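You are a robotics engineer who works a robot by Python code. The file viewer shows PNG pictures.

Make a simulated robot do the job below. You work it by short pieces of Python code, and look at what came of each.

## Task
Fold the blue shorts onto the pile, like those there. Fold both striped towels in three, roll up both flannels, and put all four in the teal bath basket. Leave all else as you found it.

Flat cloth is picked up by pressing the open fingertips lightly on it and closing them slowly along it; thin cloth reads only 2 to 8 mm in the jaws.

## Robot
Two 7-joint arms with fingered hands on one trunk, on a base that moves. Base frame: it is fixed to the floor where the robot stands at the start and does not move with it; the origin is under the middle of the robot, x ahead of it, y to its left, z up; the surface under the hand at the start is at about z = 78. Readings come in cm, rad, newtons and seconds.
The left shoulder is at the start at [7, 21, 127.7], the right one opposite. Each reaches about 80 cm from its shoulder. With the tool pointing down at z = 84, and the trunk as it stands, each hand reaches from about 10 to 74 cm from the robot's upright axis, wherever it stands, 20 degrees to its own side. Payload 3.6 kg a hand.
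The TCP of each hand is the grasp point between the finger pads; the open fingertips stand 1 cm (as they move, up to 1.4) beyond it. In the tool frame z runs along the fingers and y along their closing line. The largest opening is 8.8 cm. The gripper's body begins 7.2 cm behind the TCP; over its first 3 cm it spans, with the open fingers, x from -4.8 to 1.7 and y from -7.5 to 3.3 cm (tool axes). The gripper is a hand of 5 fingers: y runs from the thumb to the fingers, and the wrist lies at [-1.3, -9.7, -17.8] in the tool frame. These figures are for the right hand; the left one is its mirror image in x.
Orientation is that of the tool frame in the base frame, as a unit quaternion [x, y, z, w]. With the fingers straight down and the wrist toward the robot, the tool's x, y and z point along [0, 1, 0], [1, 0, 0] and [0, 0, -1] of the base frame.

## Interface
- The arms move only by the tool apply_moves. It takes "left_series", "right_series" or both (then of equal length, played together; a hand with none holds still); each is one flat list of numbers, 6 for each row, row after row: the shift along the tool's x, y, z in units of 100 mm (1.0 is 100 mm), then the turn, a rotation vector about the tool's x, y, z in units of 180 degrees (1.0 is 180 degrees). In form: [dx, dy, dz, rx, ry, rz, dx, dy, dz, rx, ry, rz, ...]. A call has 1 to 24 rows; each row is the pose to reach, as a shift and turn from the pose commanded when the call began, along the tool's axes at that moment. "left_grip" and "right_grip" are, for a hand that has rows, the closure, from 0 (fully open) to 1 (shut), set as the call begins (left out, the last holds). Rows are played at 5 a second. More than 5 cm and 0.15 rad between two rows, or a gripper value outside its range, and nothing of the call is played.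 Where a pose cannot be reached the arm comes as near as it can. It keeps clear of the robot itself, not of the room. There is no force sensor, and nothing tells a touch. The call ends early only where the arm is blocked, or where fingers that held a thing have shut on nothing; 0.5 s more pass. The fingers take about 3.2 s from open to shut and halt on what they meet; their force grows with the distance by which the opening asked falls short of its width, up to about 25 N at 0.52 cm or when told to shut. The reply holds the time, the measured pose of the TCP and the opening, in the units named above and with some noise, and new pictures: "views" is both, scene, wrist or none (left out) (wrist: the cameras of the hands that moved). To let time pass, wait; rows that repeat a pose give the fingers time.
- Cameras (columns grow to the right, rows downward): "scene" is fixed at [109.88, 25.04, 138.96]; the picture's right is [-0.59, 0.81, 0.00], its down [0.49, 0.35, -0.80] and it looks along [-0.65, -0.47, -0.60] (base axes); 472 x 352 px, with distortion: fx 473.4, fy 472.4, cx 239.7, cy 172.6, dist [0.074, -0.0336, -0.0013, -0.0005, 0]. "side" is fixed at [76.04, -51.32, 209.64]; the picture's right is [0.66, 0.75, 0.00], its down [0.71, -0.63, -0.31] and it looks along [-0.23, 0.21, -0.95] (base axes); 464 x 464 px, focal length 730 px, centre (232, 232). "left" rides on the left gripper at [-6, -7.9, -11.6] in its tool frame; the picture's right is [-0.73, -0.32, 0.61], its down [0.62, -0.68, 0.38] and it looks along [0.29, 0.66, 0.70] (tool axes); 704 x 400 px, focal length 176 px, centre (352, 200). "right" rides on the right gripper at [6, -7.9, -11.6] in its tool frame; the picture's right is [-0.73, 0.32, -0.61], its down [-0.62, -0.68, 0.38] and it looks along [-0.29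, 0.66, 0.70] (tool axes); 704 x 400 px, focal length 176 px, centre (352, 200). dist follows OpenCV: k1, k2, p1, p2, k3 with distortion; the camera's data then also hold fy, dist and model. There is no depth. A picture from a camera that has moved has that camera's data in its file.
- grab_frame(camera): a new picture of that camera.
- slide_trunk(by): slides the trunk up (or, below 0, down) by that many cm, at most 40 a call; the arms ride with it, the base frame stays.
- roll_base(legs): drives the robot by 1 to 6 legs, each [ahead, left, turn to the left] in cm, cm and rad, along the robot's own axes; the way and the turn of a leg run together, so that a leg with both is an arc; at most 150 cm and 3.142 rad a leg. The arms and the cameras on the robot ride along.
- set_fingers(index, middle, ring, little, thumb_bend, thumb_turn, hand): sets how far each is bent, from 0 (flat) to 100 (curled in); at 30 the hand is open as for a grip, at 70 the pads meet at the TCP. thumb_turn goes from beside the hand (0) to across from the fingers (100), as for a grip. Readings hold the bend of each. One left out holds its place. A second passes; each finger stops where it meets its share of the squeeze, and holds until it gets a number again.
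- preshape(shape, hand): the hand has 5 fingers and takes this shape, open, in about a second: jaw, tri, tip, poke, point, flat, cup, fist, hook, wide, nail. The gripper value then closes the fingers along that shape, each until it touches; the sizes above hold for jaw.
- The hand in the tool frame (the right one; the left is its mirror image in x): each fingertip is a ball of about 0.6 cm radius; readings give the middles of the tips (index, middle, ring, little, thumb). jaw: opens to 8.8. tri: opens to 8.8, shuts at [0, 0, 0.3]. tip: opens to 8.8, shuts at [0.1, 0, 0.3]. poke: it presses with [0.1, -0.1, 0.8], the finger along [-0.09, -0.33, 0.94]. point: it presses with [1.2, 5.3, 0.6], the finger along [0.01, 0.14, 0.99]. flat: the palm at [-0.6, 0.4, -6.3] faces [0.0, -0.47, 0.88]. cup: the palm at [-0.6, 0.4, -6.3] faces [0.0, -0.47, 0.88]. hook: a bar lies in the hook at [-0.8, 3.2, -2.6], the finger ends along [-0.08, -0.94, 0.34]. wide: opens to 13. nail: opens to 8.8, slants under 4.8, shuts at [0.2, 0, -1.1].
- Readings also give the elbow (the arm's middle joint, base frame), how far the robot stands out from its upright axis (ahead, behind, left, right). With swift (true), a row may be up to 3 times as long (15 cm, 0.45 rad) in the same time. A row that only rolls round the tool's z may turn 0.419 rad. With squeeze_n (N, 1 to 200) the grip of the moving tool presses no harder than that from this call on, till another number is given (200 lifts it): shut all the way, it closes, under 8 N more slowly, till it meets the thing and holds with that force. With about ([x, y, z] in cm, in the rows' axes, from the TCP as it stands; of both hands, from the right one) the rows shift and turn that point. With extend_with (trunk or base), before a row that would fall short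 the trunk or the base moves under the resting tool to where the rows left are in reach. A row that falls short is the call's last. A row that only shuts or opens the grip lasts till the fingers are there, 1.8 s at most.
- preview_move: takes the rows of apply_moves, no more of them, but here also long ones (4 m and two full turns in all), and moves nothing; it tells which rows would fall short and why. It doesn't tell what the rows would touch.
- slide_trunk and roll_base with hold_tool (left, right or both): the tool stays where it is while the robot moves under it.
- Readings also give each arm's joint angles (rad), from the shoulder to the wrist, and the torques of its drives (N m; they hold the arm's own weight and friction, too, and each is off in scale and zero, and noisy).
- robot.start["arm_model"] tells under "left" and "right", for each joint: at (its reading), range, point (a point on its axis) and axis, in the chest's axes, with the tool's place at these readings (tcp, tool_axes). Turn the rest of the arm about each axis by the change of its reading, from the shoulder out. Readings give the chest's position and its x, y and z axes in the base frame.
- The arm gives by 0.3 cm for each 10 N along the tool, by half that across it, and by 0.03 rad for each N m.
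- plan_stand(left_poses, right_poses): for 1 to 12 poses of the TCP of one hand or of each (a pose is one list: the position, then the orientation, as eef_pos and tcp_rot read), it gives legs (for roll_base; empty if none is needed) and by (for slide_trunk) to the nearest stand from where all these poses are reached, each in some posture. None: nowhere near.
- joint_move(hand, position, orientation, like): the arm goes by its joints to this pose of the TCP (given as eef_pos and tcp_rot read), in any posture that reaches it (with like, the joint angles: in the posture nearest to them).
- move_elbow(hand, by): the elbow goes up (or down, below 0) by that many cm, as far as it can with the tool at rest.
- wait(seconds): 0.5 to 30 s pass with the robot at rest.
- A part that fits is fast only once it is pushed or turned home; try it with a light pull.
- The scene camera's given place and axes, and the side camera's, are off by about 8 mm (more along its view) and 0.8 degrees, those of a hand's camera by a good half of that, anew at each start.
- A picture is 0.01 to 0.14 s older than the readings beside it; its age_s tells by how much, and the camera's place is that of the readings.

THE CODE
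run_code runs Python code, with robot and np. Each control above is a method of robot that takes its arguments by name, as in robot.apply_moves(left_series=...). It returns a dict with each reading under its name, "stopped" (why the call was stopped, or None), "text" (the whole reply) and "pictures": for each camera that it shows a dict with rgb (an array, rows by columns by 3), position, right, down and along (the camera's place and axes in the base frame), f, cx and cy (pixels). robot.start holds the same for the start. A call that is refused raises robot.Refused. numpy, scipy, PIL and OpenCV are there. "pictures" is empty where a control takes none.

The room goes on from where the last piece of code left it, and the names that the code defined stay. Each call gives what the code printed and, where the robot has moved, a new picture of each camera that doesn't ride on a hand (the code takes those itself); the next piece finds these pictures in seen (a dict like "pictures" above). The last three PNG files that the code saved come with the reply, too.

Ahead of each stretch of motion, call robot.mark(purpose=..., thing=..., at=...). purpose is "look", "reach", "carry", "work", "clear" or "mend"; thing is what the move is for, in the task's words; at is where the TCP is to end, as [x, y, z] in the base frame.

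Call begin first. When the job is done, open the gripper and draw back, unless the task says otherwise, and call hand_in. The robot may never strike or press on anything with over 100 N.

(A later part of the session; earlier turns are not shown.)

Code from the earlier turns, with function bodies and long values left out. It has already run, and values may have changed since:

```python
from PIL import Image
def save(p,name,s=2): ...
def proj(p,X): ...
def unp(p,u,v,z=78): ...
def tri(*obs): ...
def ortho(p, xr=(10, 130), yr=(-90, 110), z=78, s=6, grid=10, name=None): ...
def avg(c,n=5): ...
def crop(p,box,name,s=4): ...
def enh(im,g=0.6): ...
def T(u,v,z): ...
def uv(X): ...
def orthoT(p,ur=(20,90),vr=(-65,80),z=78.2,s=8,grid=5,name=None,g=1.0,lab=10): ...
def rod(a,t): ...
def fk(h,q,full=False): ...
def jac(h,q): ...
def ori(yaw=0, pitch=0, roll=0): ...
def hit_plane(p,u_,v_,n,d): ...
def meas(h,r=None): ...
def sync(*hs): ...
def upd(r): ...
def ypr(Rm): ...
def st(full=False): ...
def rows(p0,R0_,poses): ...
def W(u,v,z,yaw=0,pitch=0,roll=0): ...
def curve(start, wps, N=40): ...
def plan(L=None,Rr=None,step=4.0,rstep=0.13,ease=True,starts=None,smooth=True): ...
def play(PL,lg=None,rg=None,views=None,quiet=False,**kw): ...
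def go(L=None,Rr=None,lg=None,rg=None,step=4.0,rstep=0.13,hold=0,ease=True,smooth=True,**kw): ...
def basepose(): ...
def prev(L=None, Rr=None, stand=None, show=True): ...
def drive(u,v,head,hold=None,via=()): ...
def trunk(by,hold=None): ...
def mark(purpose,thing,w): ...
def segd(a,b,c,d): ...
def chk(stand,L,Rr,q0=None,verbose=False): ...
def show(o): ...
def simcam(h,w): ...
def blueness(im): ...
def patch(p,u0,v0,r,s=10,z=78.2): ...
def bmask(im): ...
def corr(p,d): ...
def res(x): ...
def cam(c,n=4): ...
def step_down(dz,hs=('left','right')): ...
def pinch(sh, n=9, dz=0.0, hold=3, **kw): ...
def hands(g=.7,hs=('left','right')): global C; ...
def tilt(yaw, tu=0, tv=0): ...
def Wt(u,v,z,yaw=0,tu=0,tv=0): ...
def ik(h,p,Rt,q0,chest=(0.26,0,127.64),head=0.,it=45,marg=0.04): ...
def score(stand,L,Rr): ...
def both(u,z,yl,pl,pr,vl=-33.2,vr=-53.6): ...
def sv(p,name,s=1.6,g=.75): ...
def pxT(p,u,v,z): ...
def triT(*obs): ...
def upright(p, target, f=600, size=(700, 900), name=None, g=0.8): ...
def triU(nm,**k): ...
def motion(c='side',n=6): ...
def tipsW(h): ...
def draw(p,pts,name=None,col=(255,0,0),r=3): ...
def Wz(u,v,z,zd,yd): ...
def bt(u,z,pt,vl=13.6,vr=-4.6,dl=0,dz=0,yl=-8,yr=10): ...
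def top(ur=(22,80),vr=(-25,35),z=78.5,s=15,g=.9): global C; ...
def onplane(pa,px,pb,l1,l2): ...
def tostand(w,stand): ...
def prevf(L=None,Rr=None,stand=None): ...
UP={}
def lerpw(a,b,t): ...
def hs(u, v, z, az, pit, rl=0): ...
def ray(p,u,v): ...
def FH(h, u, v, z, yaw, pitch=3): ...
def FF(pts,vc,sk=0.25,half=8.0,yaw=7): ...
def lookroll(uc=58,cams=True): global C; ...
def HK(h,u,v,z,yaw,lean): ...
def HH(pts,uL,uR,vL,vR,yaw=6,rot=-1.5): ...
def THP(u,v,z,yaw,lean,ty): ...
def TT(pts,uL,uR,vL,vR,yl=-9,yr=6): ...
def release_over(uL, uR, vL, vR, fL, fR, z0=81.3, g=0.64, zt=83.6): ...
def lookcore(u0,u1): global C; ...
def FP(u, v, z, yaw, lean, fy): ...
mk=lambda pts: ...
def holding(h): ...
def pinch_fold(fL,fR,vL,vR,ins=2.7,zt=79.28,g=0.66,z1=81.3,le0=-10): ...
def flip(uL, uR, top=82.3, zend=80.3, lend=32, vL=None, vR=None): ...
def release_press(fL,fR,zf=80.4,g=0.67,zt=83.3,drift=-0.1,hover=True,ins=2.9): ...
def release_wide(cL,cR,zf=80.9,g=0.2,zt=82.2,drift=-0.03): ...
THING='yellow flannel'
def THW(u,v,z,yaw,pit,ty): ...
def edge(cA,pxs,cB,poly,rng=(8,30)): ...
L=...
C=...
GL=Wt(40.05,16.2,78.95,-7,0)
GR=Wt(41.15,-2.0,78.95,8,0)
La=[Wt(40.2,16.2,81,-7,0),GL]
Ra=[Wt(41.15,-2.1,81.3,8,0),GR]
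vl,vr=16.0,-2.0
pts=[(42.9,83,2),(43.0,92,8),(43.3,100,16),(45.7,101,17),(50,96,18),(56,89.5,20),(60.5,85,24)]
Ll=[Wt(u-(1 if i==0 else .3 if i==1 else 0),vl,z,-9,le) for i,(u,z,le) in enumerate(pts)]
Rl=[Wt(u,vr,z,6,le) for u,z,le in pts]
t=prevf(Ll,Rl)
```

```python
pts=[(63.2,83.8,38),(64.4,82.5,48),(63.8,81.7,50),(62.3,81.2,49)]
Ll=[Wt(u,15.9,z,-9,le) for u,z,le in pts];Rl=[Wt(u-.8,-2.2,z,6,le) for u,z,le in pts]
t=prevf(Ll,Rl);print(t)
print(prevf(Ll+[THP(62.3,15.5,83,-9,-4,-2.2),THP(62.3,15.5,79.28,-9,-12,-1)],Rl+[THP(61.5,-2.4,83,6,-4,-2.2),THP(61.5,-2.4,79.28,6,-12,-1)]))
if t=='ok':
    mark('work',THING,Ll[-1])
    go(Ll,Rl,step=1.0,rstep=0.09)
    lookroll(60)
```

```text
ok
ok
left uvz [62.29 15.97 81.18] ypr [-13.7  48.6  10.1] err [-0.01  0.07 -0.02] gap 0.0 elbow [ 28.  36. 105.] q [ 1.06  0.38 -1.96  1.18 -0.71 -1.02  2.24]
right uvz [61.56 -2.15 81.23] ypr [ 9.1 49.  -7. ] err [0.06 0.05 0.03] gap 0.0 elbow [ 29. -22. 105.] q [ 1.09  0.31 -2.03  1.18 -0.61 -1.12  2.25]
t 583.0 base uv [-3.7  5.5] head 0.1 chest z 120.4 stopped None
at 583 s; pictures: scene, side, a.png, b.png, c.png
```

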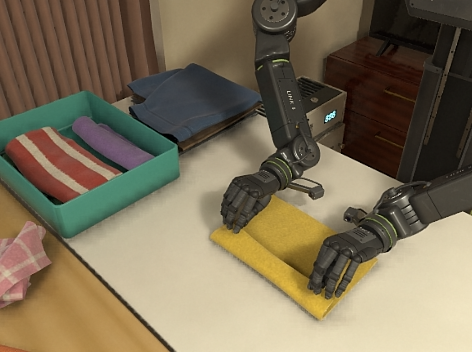

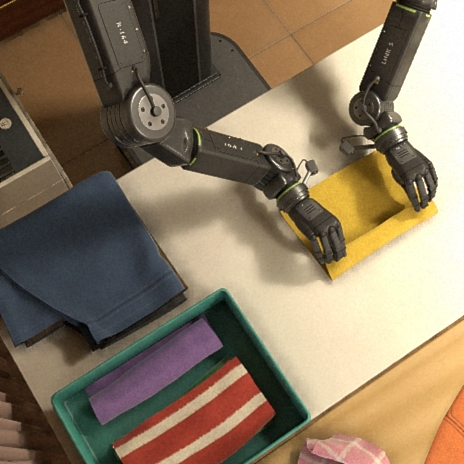

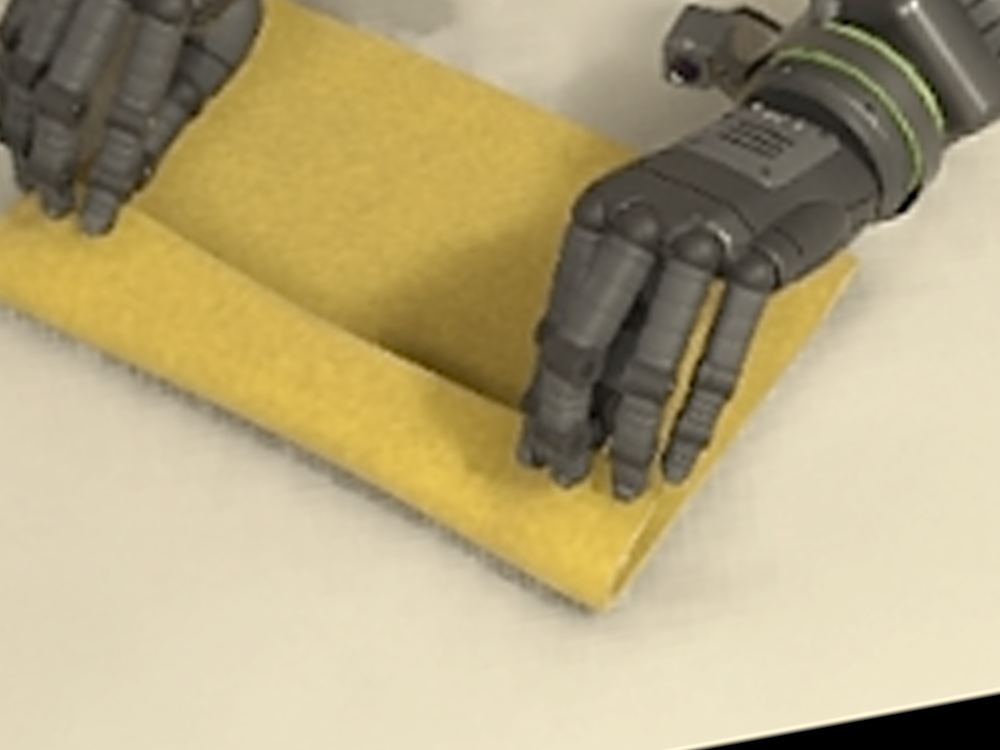

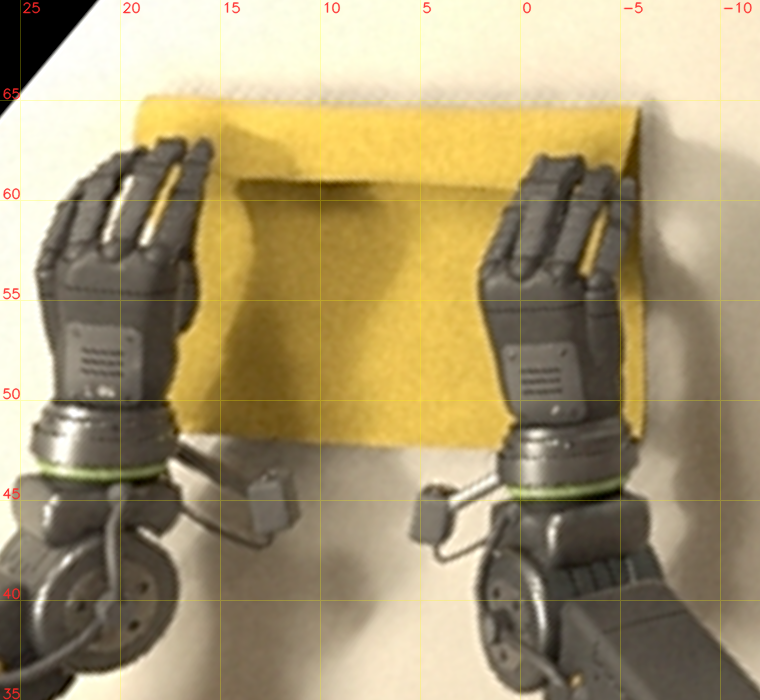

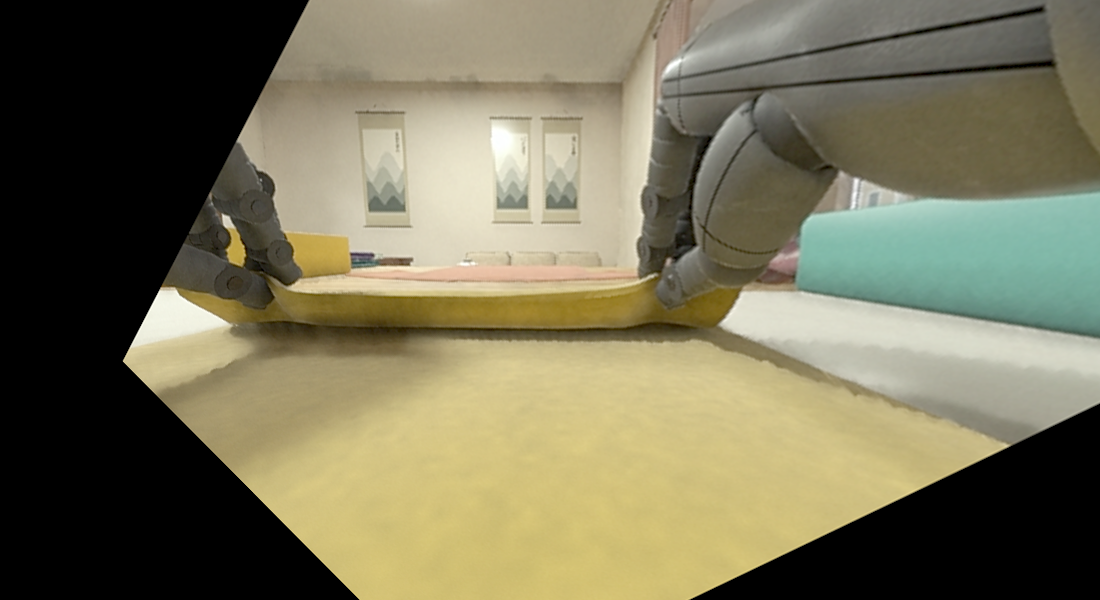

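```python
vL,vR=15.6,-2.4
mark('reach',THING,THP(62,vL,83.6,-9,-4,-2.3))
release_over(62.3,61.5,15.8,-2.3,65.0,64.4,z0=81.15,g=0.68)
lookroll(60)
C2_={c:cam(c,2) for c in ('left','right')}
a=orthoT(C2_['left'],(55,69),(6,22),z=79.8,s=30,name=None,g=.9);b=orthoT(C2_['right'],(55,69),(-10,6),z=79.8,s=30,name=None,g=.9)
Image.fromarray(np.hstack([a,b])).save('c.png')
```

```text
ok
left uvz [64.33 15.5  83.67] ypr [-9.1 -4.1 -0.7] err [ 0.04  0.06 -0.07] gap 2.85 elbow [ 33.  31. 115.] q [ 1.45  0.23 -2.09  0.89  1.4  -0.59  0.78]
right uvz [63.75 -1.96 83.82] ypr [ 5.9 -3.9  0.4] err [0.04 0.1  0.08] gap 2.91 elbow [ 33. -19. 115.] q [ 1.44  0.21 -2.03  0.93  1.26 -0.67  0.94]
t 587.7 base uv [-3.7  5.5] head 0.1 chest z 120.31 stopped None
at 588 s; pictures: scene, side, a.png, b.png, c.png
```

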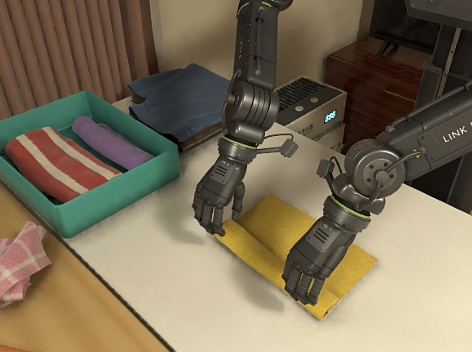

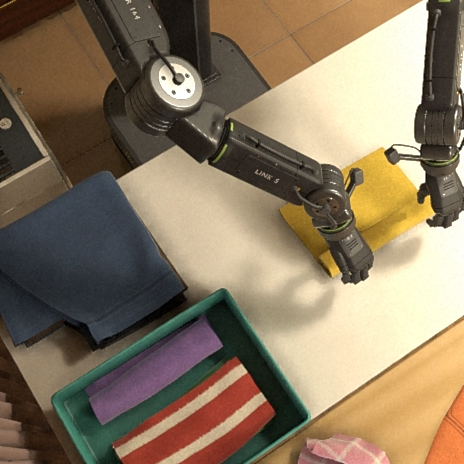

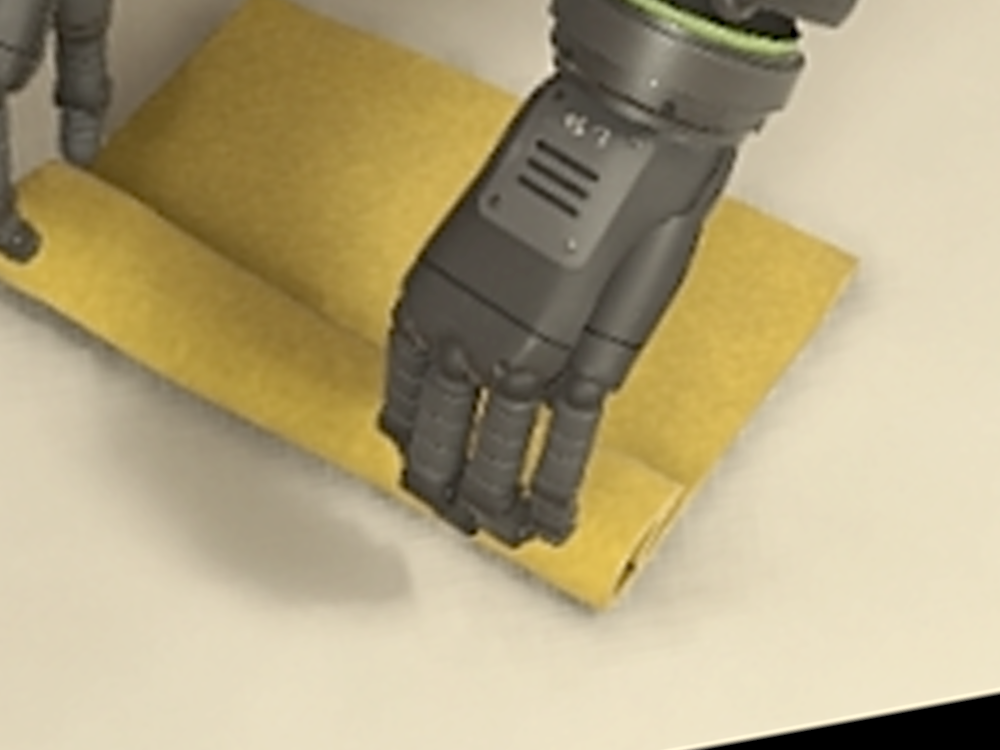

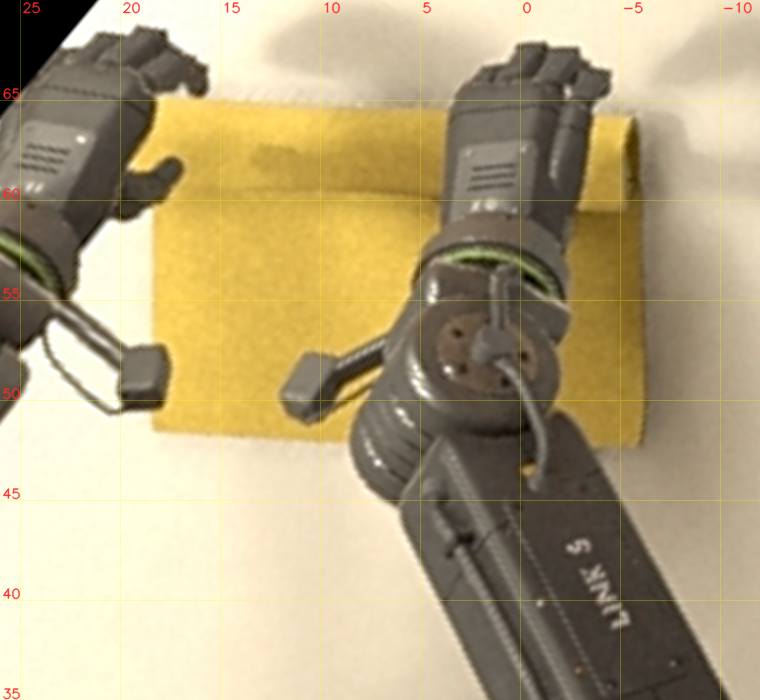

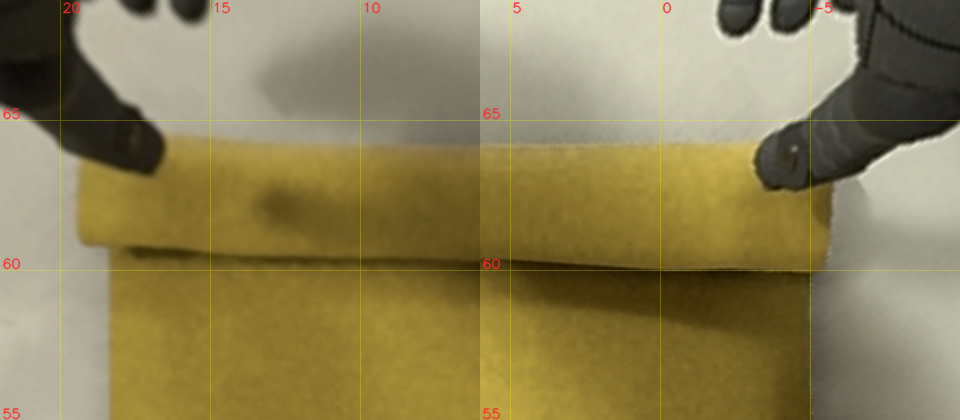

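```python
mark('reach',THING,THP(62.3,15.6,79.28,-9,-10,-2.2))
ok=pinch_fold(65.05,64.3,15.6,-2.4);print(ok)
if ok:
    flip(57.1,56.4,top=82.3,zend=80.25,vL=15.3,vR=-2.45)
lookroll(57)
```

```text
ok
left [[66.6, 14.5, 78.6], [66.8, 15.8, 78.6], [67.1, 17.2, 78.9], [67.7, 18.6, 79.8], [62.6, 15.7, 79.5]]
right [[65.9, -1.3, 78.7], [66.0, -2.7, 78.5], [66.1, -4.0, 78.9], [66.6, -5.4, 79.9], [61.8, -2.3, 79.5]]
left uvz [63.44 15.47 79.55] ypr [ -9.3 -11.6  -2.2] err [0.06 0.03 0.18] gap 0.0 elbow [ 32.  27. 111.] q [ 1.29  0.1  -1.92  0.53  1.62 -0.7   0.38]
   bend [70.0, 70.0, 72.0, 72.0, 67.0, 100.0] tips [[-0.54, 0.21, 0.31], [0.75, 0.38, 0.42], [2.26, -0.1, 0.0], [3.52, -0.1, -1.03], [-0.06, -0.93, 0.18]] tau [13.43, 0.3, 2.12, -1.23, -0.3, -0.12, 0.05]
right uvz [62.69 -2.18 79.5 ] ypr [  6.2 -11.9   1.3] err [0.05 0.11 0.13] gap 0.0 elbow [ 32. -15. 111.] q [ 1.29  0.1  -1.91  0.61  1.47 -0.74  0.58]
   bend [70.0, 71.0, 72.0, 72.0, 67.0, 100.0] tips [[0.51, 0.19, 0.26], [-0.9, 0.09, 0.3], [-2.31, -0.09, 0.0], [-3.55, -0.01, -1.09], [0.02, -1.14, 0.37]] tau [14.91, 0.99, 2.64, -1.22, -0.32, -0.08, -0.16]
t 591.8 base uv [-3.7  5.5] head 0.1 chest z 120.32 stopped None
True
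ok
left uvz [57.1  15.4  80.21] ypr [-10.4  31.7   5.5] err [-0.    0.1  -0.04] gap 0.0 elbow [ 29.  39. 108.] q [ 1.17  0.48 -2.    1.49 -0.32 -0.99  2.  ]
   bend [69.0, 72.0, 71.0, 71.0, 65.0, 100.0] tips [[-0.92, 0.21, 0.4], [0.87, -0.1, 0.14], [2.29, 0.34, -0.05], [3.56, 0.43, -1.0], [0.04, 0.03, -0.3]] tau [13.89, 0.03, 5.46, 0.54, -0.47, -0.33, 0.1]
right uvz [56.46 -2.38 80.29] ypr [ 6.9 31.9 -3.8] err [0.06 0.07 0.04] gap 0.0 elbow [ 29. -26. 108.] q [ 1.17  0.44 -2.02  1.5  -0.28 -1.07  2.02]
   bend [69.0, 70.0, 72.0, 72.0, 68.0, 100.0] tips [[0.54, 0.3, 0.47], [-0.98, 0.25, 0.41], [-2.35, -0.2, 0.09], [-3.55, -0.01, -1.09], [0.18, -0.96, 0.3]] tau [12.43, 0.9, 4.75, 1.25, -0.34, -0.37, -0.08]
t 595.4 base uv [-3.7  5.5] head 0.1 chest z 120.35 stopped None
at 595 s; pictures: scene, side, a.png, b.png, c.png
```

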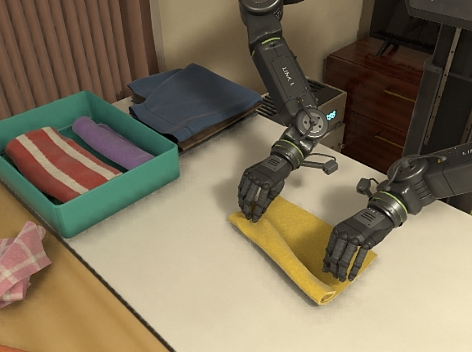

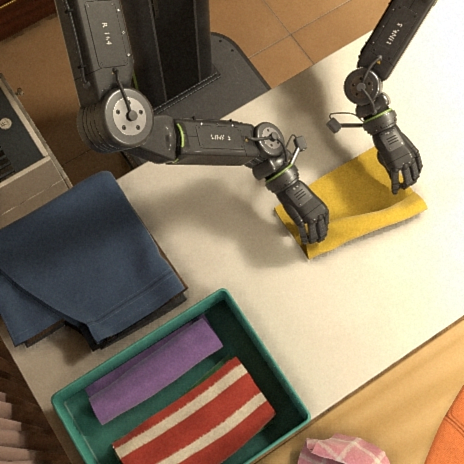

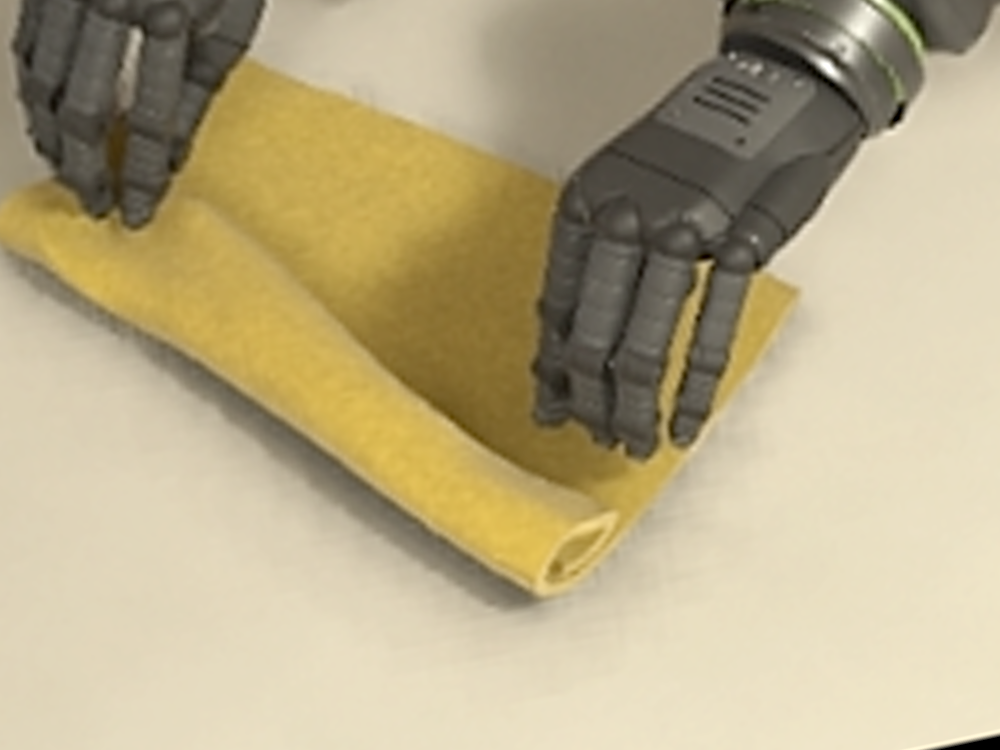

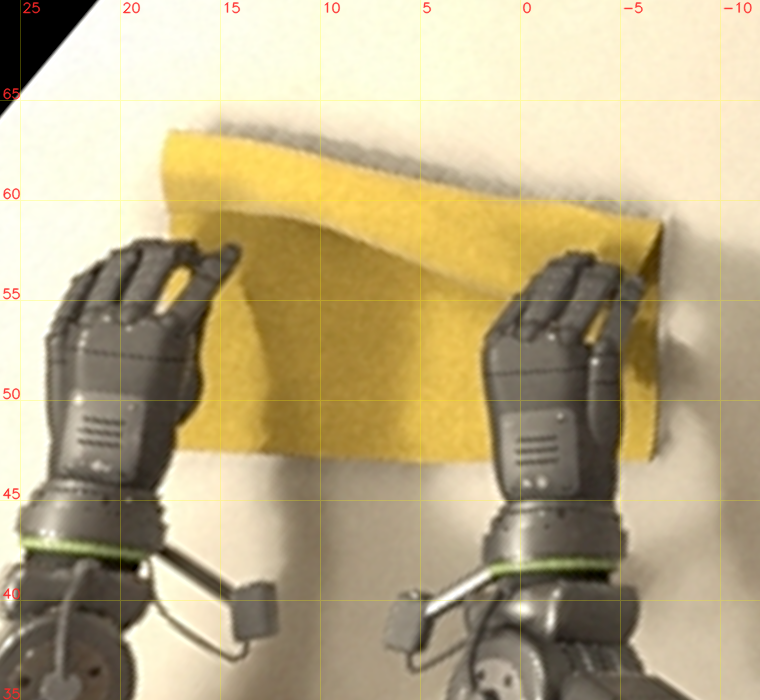

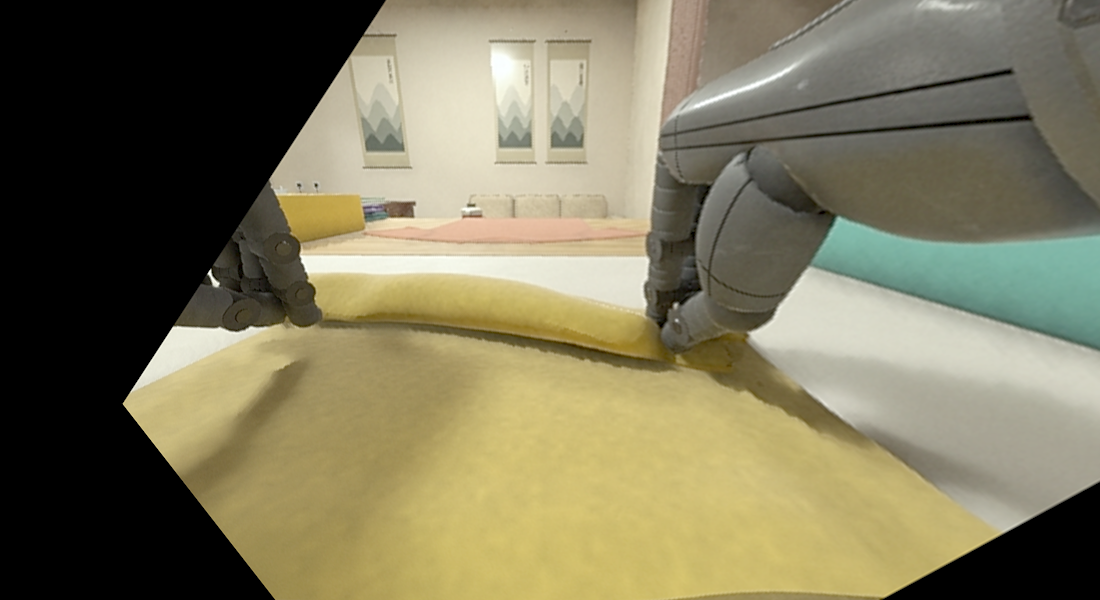

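```python
L=[Wt(56.8,15.3,82.2,-10,28),Wt(59.2,14.9,84.3,-12,12),THP(60.4,14.6,83.3,-15,-5,-2.2)]
t=prevf(L);print(t)
mark('mend',THING,THP(60.3,14.6,79.3,-15,-10,-2.2))
go(L,None,lg=0.64,step=1.4,rstep=0.12)
C={c:cam(c,3) for c in ('left','right','scene','side')}
orthoT(C['left'],(53,68),(4,22),z=79.8,s=40,name='a.png',g=.9)
orthoT(C['side'],(44,68),(-10,22),z=79.3,s=28,name='b.png',g=.9)
UP['scene']=upright(C['scene'],T(60,12,80),f=2900,size=(1000,750),name='c.png')
```

```text
ok
left uvz [62.62 14.13 83.42] ypr [-14.8  -4.9  -1.4] err [0.08 0.1  0.01] gap 3.15 elbow [ 33.  32. 116.] q [ 1.47  0.25 -2.1   0.97  1.44 -0.56  0.71]
right uvz [56.47 -2.4  80.3 ] ypr [ 6.9 31.9 -3.8] err [0.07 0.05 0.05] gap 0.0 elbow [ 29. -26. 108.] q [ 1.18  0.44 -2.02  1.51 -0.27 -1.07  2.02]
t 597.6 base uv [-3.7  5.5] head 0.1 chest z 120.24 stopped None
at 598 s; pictures: scene, side, a.png, b.png, c.png
```

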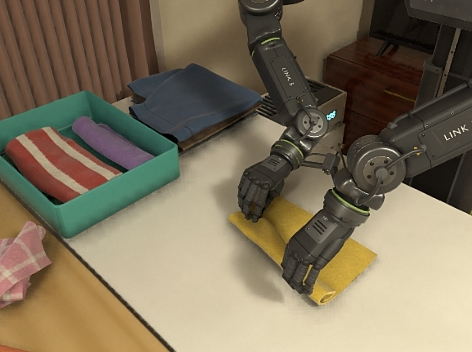

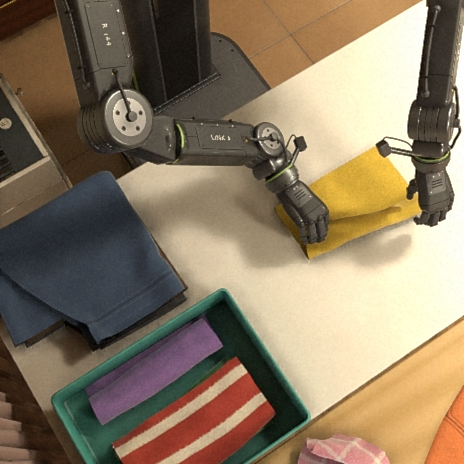

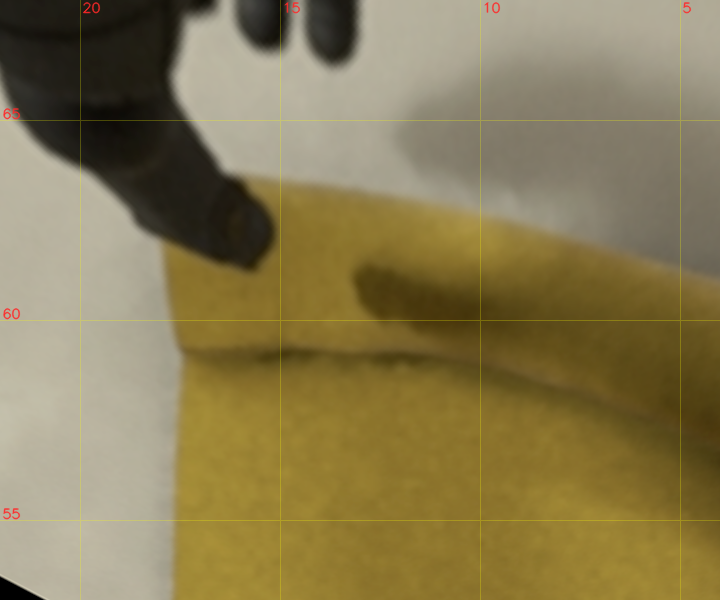

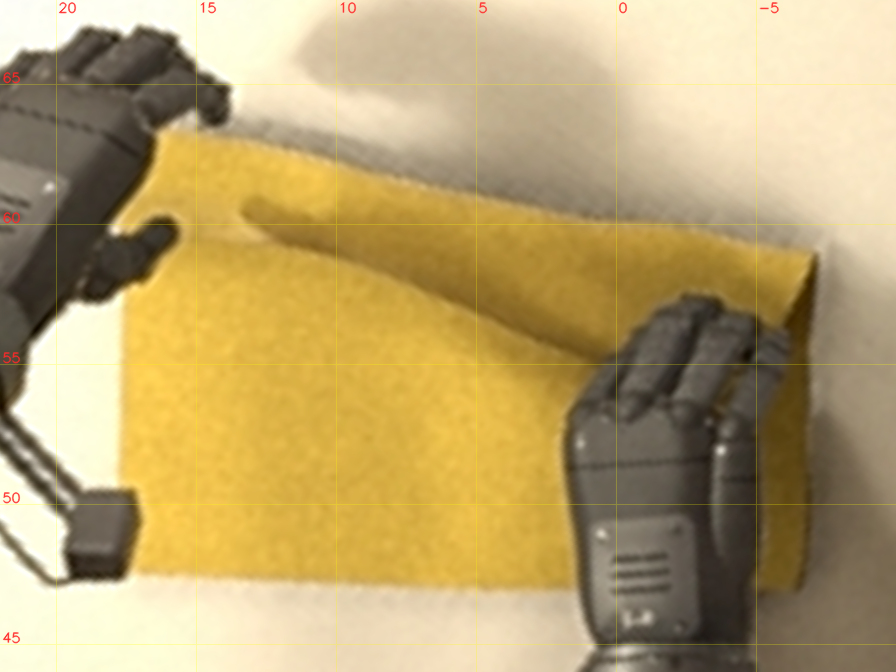

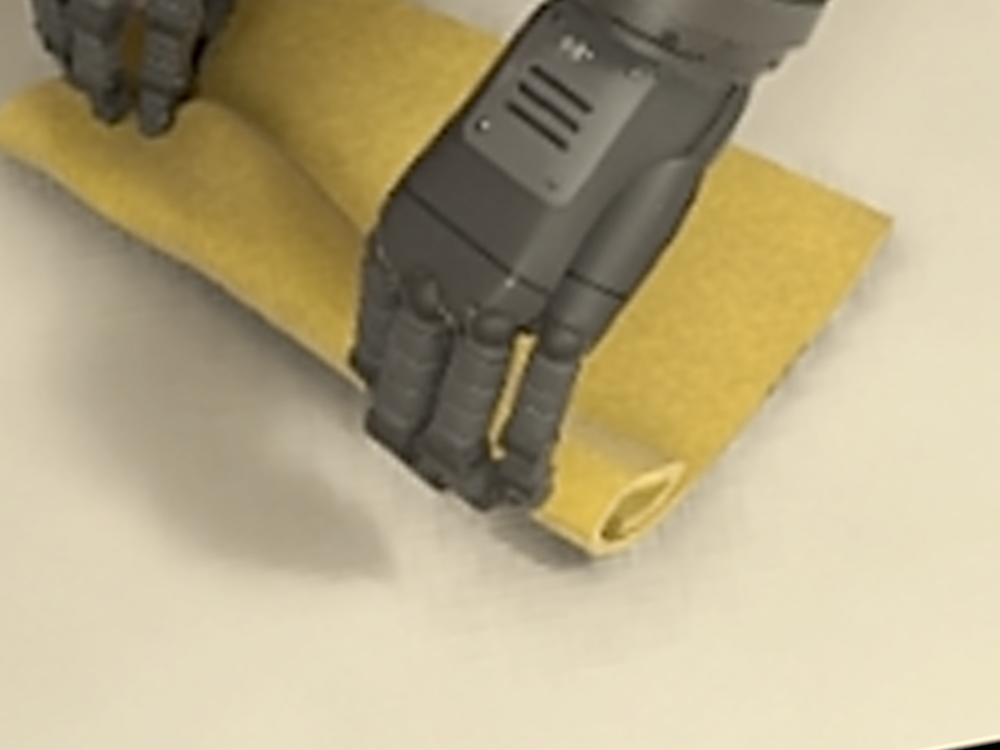

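```python
uT,vT,yw=60.35,14.7,-13
L=[THP(uT+.1,vT,81.5,yw,-8,-2.25),THP(uT,vT,79.22,yw,-10,-2.25)]
Lc=[THP(uT,vT,79.22,yw,le,ty) for le,ty in ((-10,-2.1),(-11,-1.85),(-12,-1.6),(-12,-1.35),(-12,-1.15),(-12,-1.0),(-12,-1.0),(-12,-1.0))]
t=prevf(L+Lc[:6]);print(t)
if t=='ok':
    go(L,None,step=1.0,quiet=True);print([uv(x).round(1).tolist() for x in tipsW('left')])
    play({'left':Lc},1.0,quiet=True);st(True)
    C={c:cam(c,3) for c in ('left','right','scene','side')}
    upright(C['left'],T(61,14,79.5),f=700,size=(900,650),name='a.png',g=.9)
    upright(C['right'],T(60,12,79.5),f=700,size=(900,500),name='b.png',g=.9)
    UP['scene']=upright(C['scene'],T(60,14,80),f=3500,size=(900,650),name='c.png')
```

```text
ok
[[64.7, 13.3, 78.5], [64.9, 14.8, 78.6], [65.4, 16.0, 78.9], [66.0, 17.3, 79.8], [60.6, 14.8, 79.5]]
left uvz [61.45 14.54 79.43] ypr [-13.4 -11.7  -2.9] err [0.09 0.07 0.12] gap 0.0 elbow [ 33.  30. 112.] q [ 1.34  0.18 -2.    0.76  1.58 -0.66  0.48]
   bend [71.0, 71.0, 72.0, 72.0, 64.0, 100.0] tips [[-0.55, 0.1, 0.33], [0.94, 0.32, 0.43], [2.38, -0.08, 0.09], [3.61, 0.1, -1.02], [0.02, -1.4, 0.33]] tau [14.4, 0.26, 3.14, -0.85, -0.2, 0.12, 0.13]
right uvz [56.46 -2.4  80.3 ] ypr [ 6.9 31.9 -3.8] err [0.06 0.05 0.05] gap 0.0 elbow [ 29. -26. 108.] q [ 1.17  0.44 -2.02  1.5  -0.27 -1.07  2.02]
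   bend [69.0, 70.0, 72.0, 72.0, 68.0, 100.0] tips [[0.54, 0.3, 0.47], [-0.98, 0.25, 0.41], [-2.35, -0.2, 0.09], [-3.55, -0.01, -1.09], [0.18, -0.96, 0.3]] tau [12.24, 1.6, 4.19, 1.39, -0.24, -0.56, -0.06]
t 601.2 base uv [-3.7  5.5] head 0.1 chest z 120.24 stopped None
at 601 s; pictures: scene, side, a.png, b.png, c.png
```

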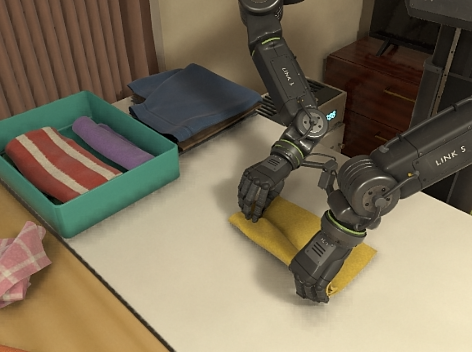

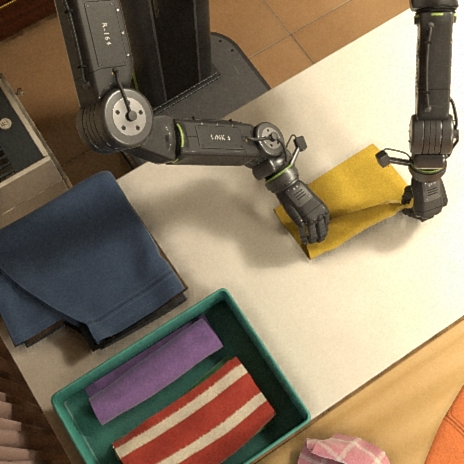

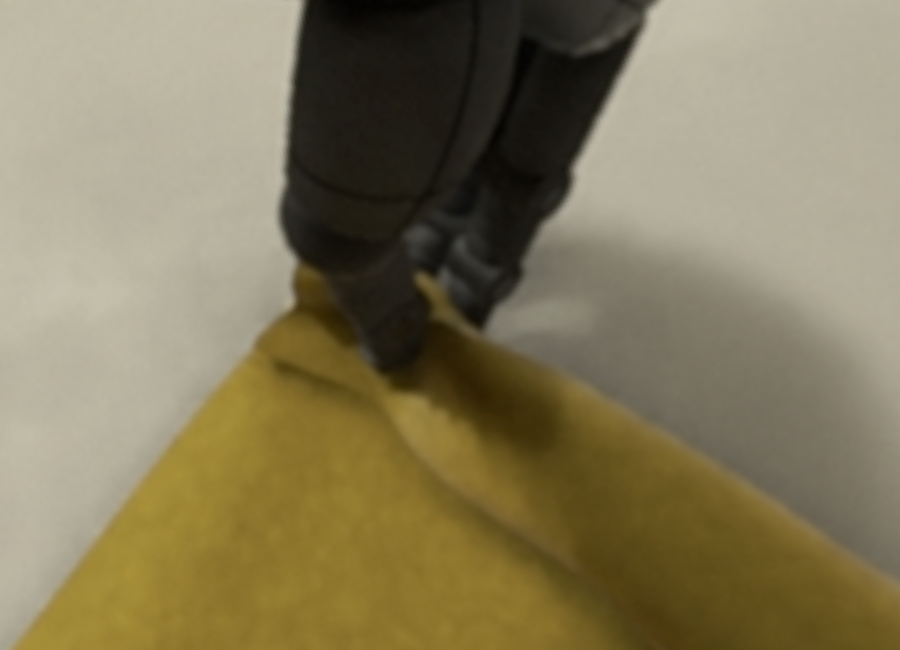

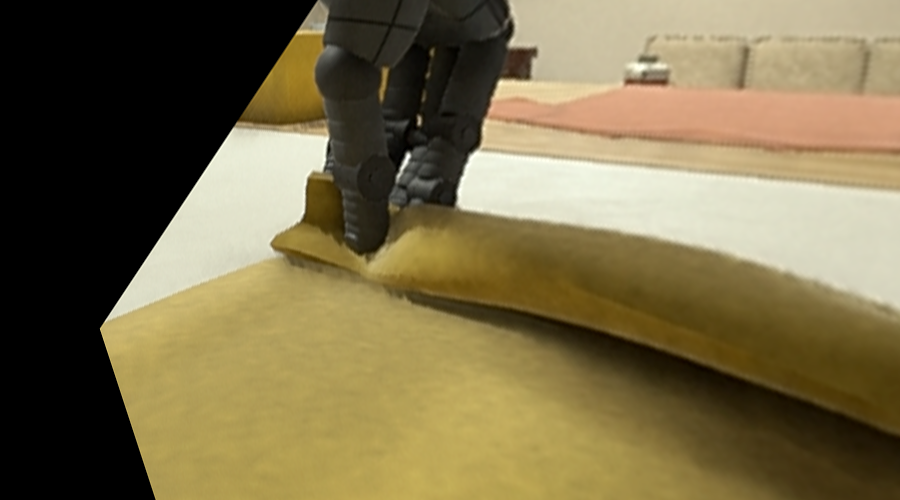

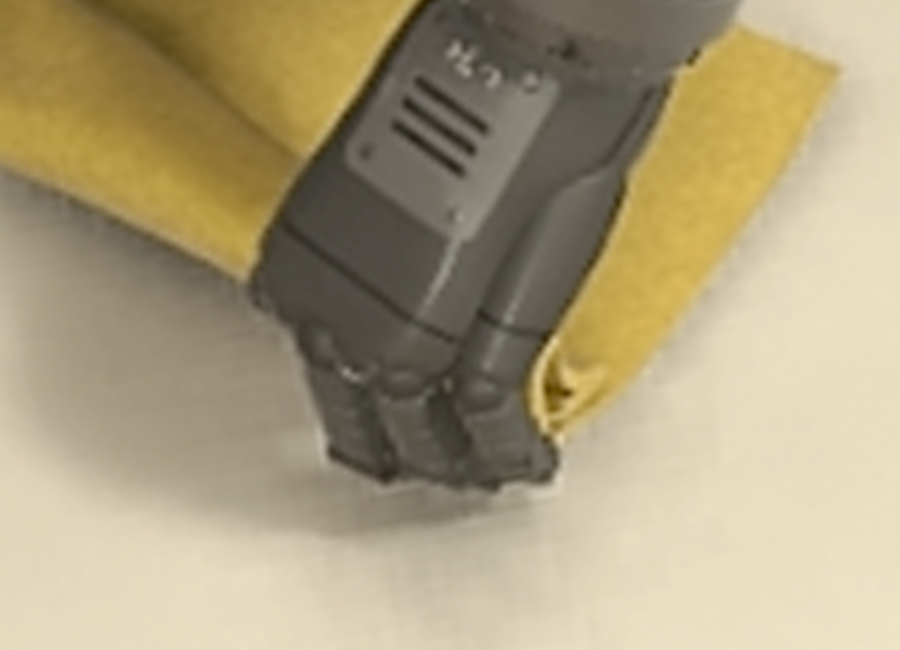

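```python
L=[Wt(61.0,14.55,80.9,-13,-6),Wt(59.8,14.6,81.9,-12,4),Wt(58.4,14.7,82.1,-11,15),Wt(57.0,14.8,81.4,-10,26),Wt(56.3,14.8,80.25,-9,32)]
t=prevf(L);print(t)
if t=='ok':
    mark('work',THING,L[-1])
    go(L,None,step=0.9,rstep=0.09,quiet=True);st(True)
    lookroll(57)
```

```text
ok
left uvz [56.31 14.89 80.45] ypr [-10.5  31.8   5.5] err [0.01 0.09 0.2 ] gap 0.0 elbow [ 28.  39. 107.] q [ 1.12  0.5  -1.93  1.52 -0.34 -1.    1.93]
   bend [68.0, 70.0, 72.0, 72.0, 66.0, 100.0] tips [[-0.6, 0.28, 0.42], [0.88, 0.3, 0.58], [2.34, -0.24, 0.01], [3.61, 0.1, -1.02], [0.0, -1.21, 0.19]] tau [9.46, 0.78, 3.24, 1.5, 0.14, 0.06, 0.08]
right uvz [56.46 -2.4  80.3 ] ypr [ 6.9 31.9 -3.8] err [0.06 0.05 0.05] gap 0.0 elbow [ 29. -26. 108.] q [ 1.17  0.44 -2.02  1.5  -0.28 -1.07  2.02]
   bend [69.0, 70.0, 72.0, 72.0, 68.0, 100.0] tips [[0.54, 0.3, 0.47], [-0.98, 0.25, 0.41], [-2.35, -0.2, 0.09], [-3.55, -0.01, -1.09], [0.18, -0.96, 0.3]] tau [12.3, 1.19, 4.29, 0.98, -0.33, -0.44, -0.08]
t 604.2 base uv [-3.7  5.5] head 0.1 chest z 120.36 stopped None
at 604 s; pictures: scene, side, a.png, b.png, c.png
```

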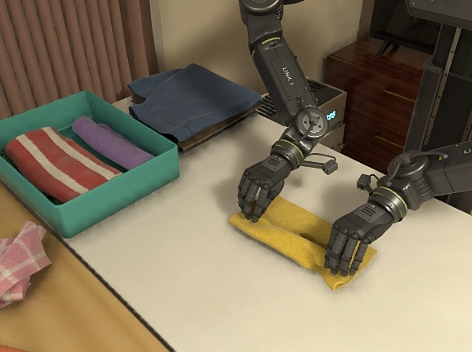

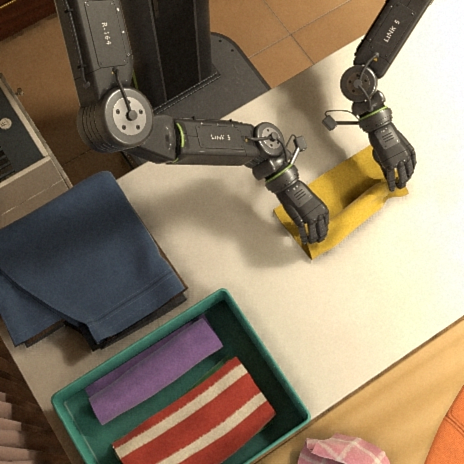

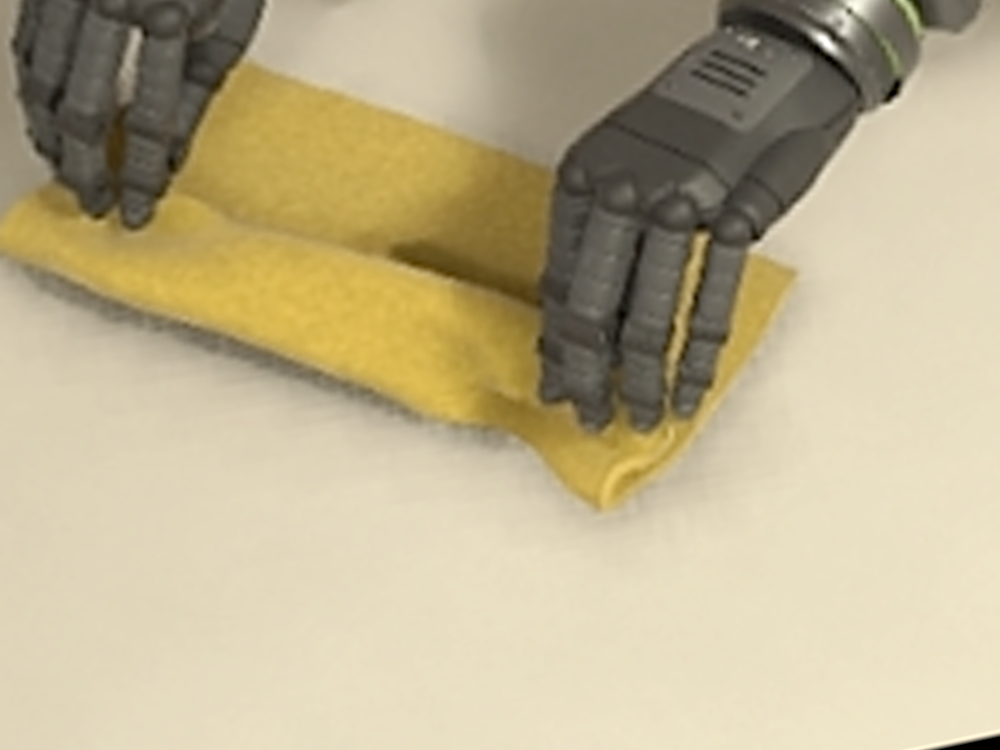

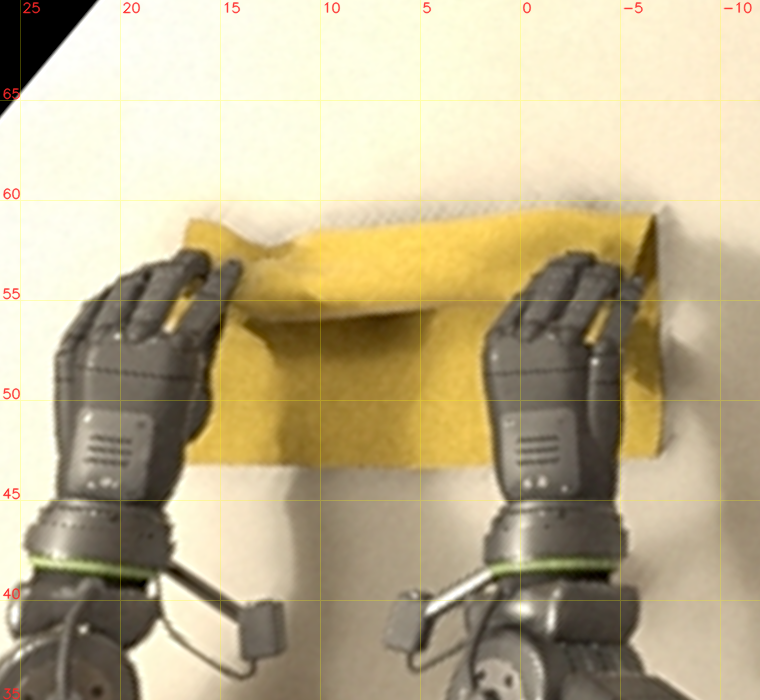

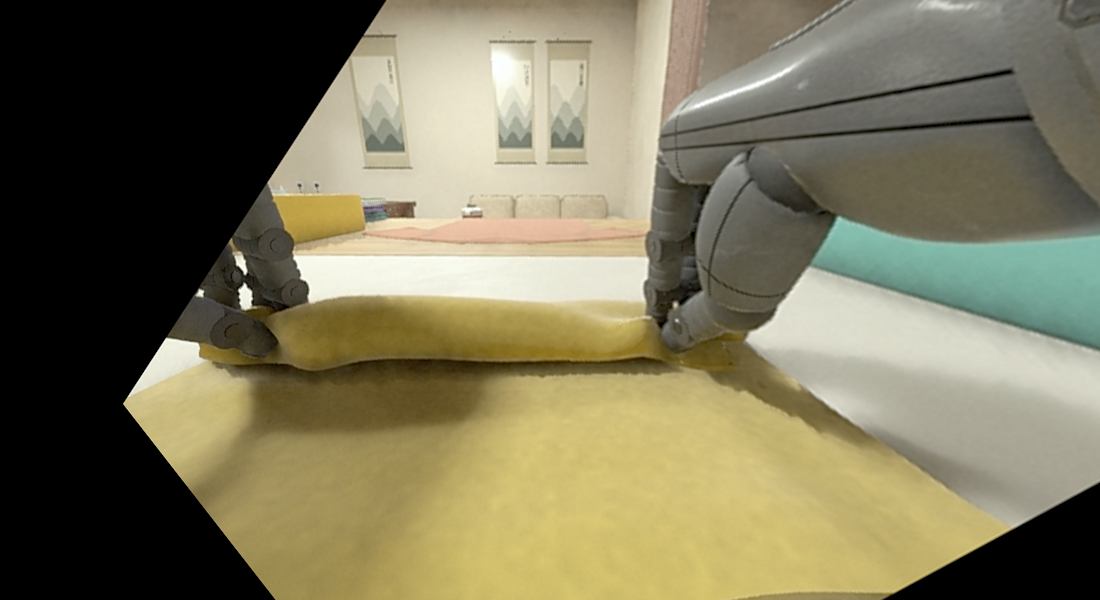

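```python
mark('work',THING,Wt(56.0,15.7,80.3))
play(plan([Wt(56.0,15.7,80.35,-9,32)],[Wt(56.2,-2.8,80.25,6,32)],step=0.4,ease=False),quiet=True)
release_press(58.6,59.1,zf=80.4,drift=-0.08)
lookroll(56)
C2_={c:cam(c,2) for c in ('left','right')}
a=orthoT(C2_['left'],(45,63),(6,22),z=79.8,s=30,name=None,g=.9);b=orthoT(C2_['right'],(45,63),(-10,6),z=79.8,s=30,name=None,g=.9)
Image.fromarray(np.hstack([a,b])).save('c.png')
```

```text
ok
left uvz [57.99 15.39 83.43] ypr [-9.1 -5.  -0.8] err [0.1  0.04 0.02] gap 2.89 elbow [ 32.  36. 116.] q [ 1.48  0.4  -2.06  1.31  1.04 -0.7   1.15]
right uvz [58.54 -2.48 83.42] ypr [ 6.  -4.9  0.6] err [0.13 0.09 0.01] gap 2.88 elbow [ 33. -23. 116.] q [ 1.48  0.35 -2.05  1.27  1.03 -0.74  1.21]
t 608.7 base uv [-3.7  5.5] head 0.1 chest z 120.42 stopped None
at 609 s; pictures: scene, side, a.png, b.png, c.png
```

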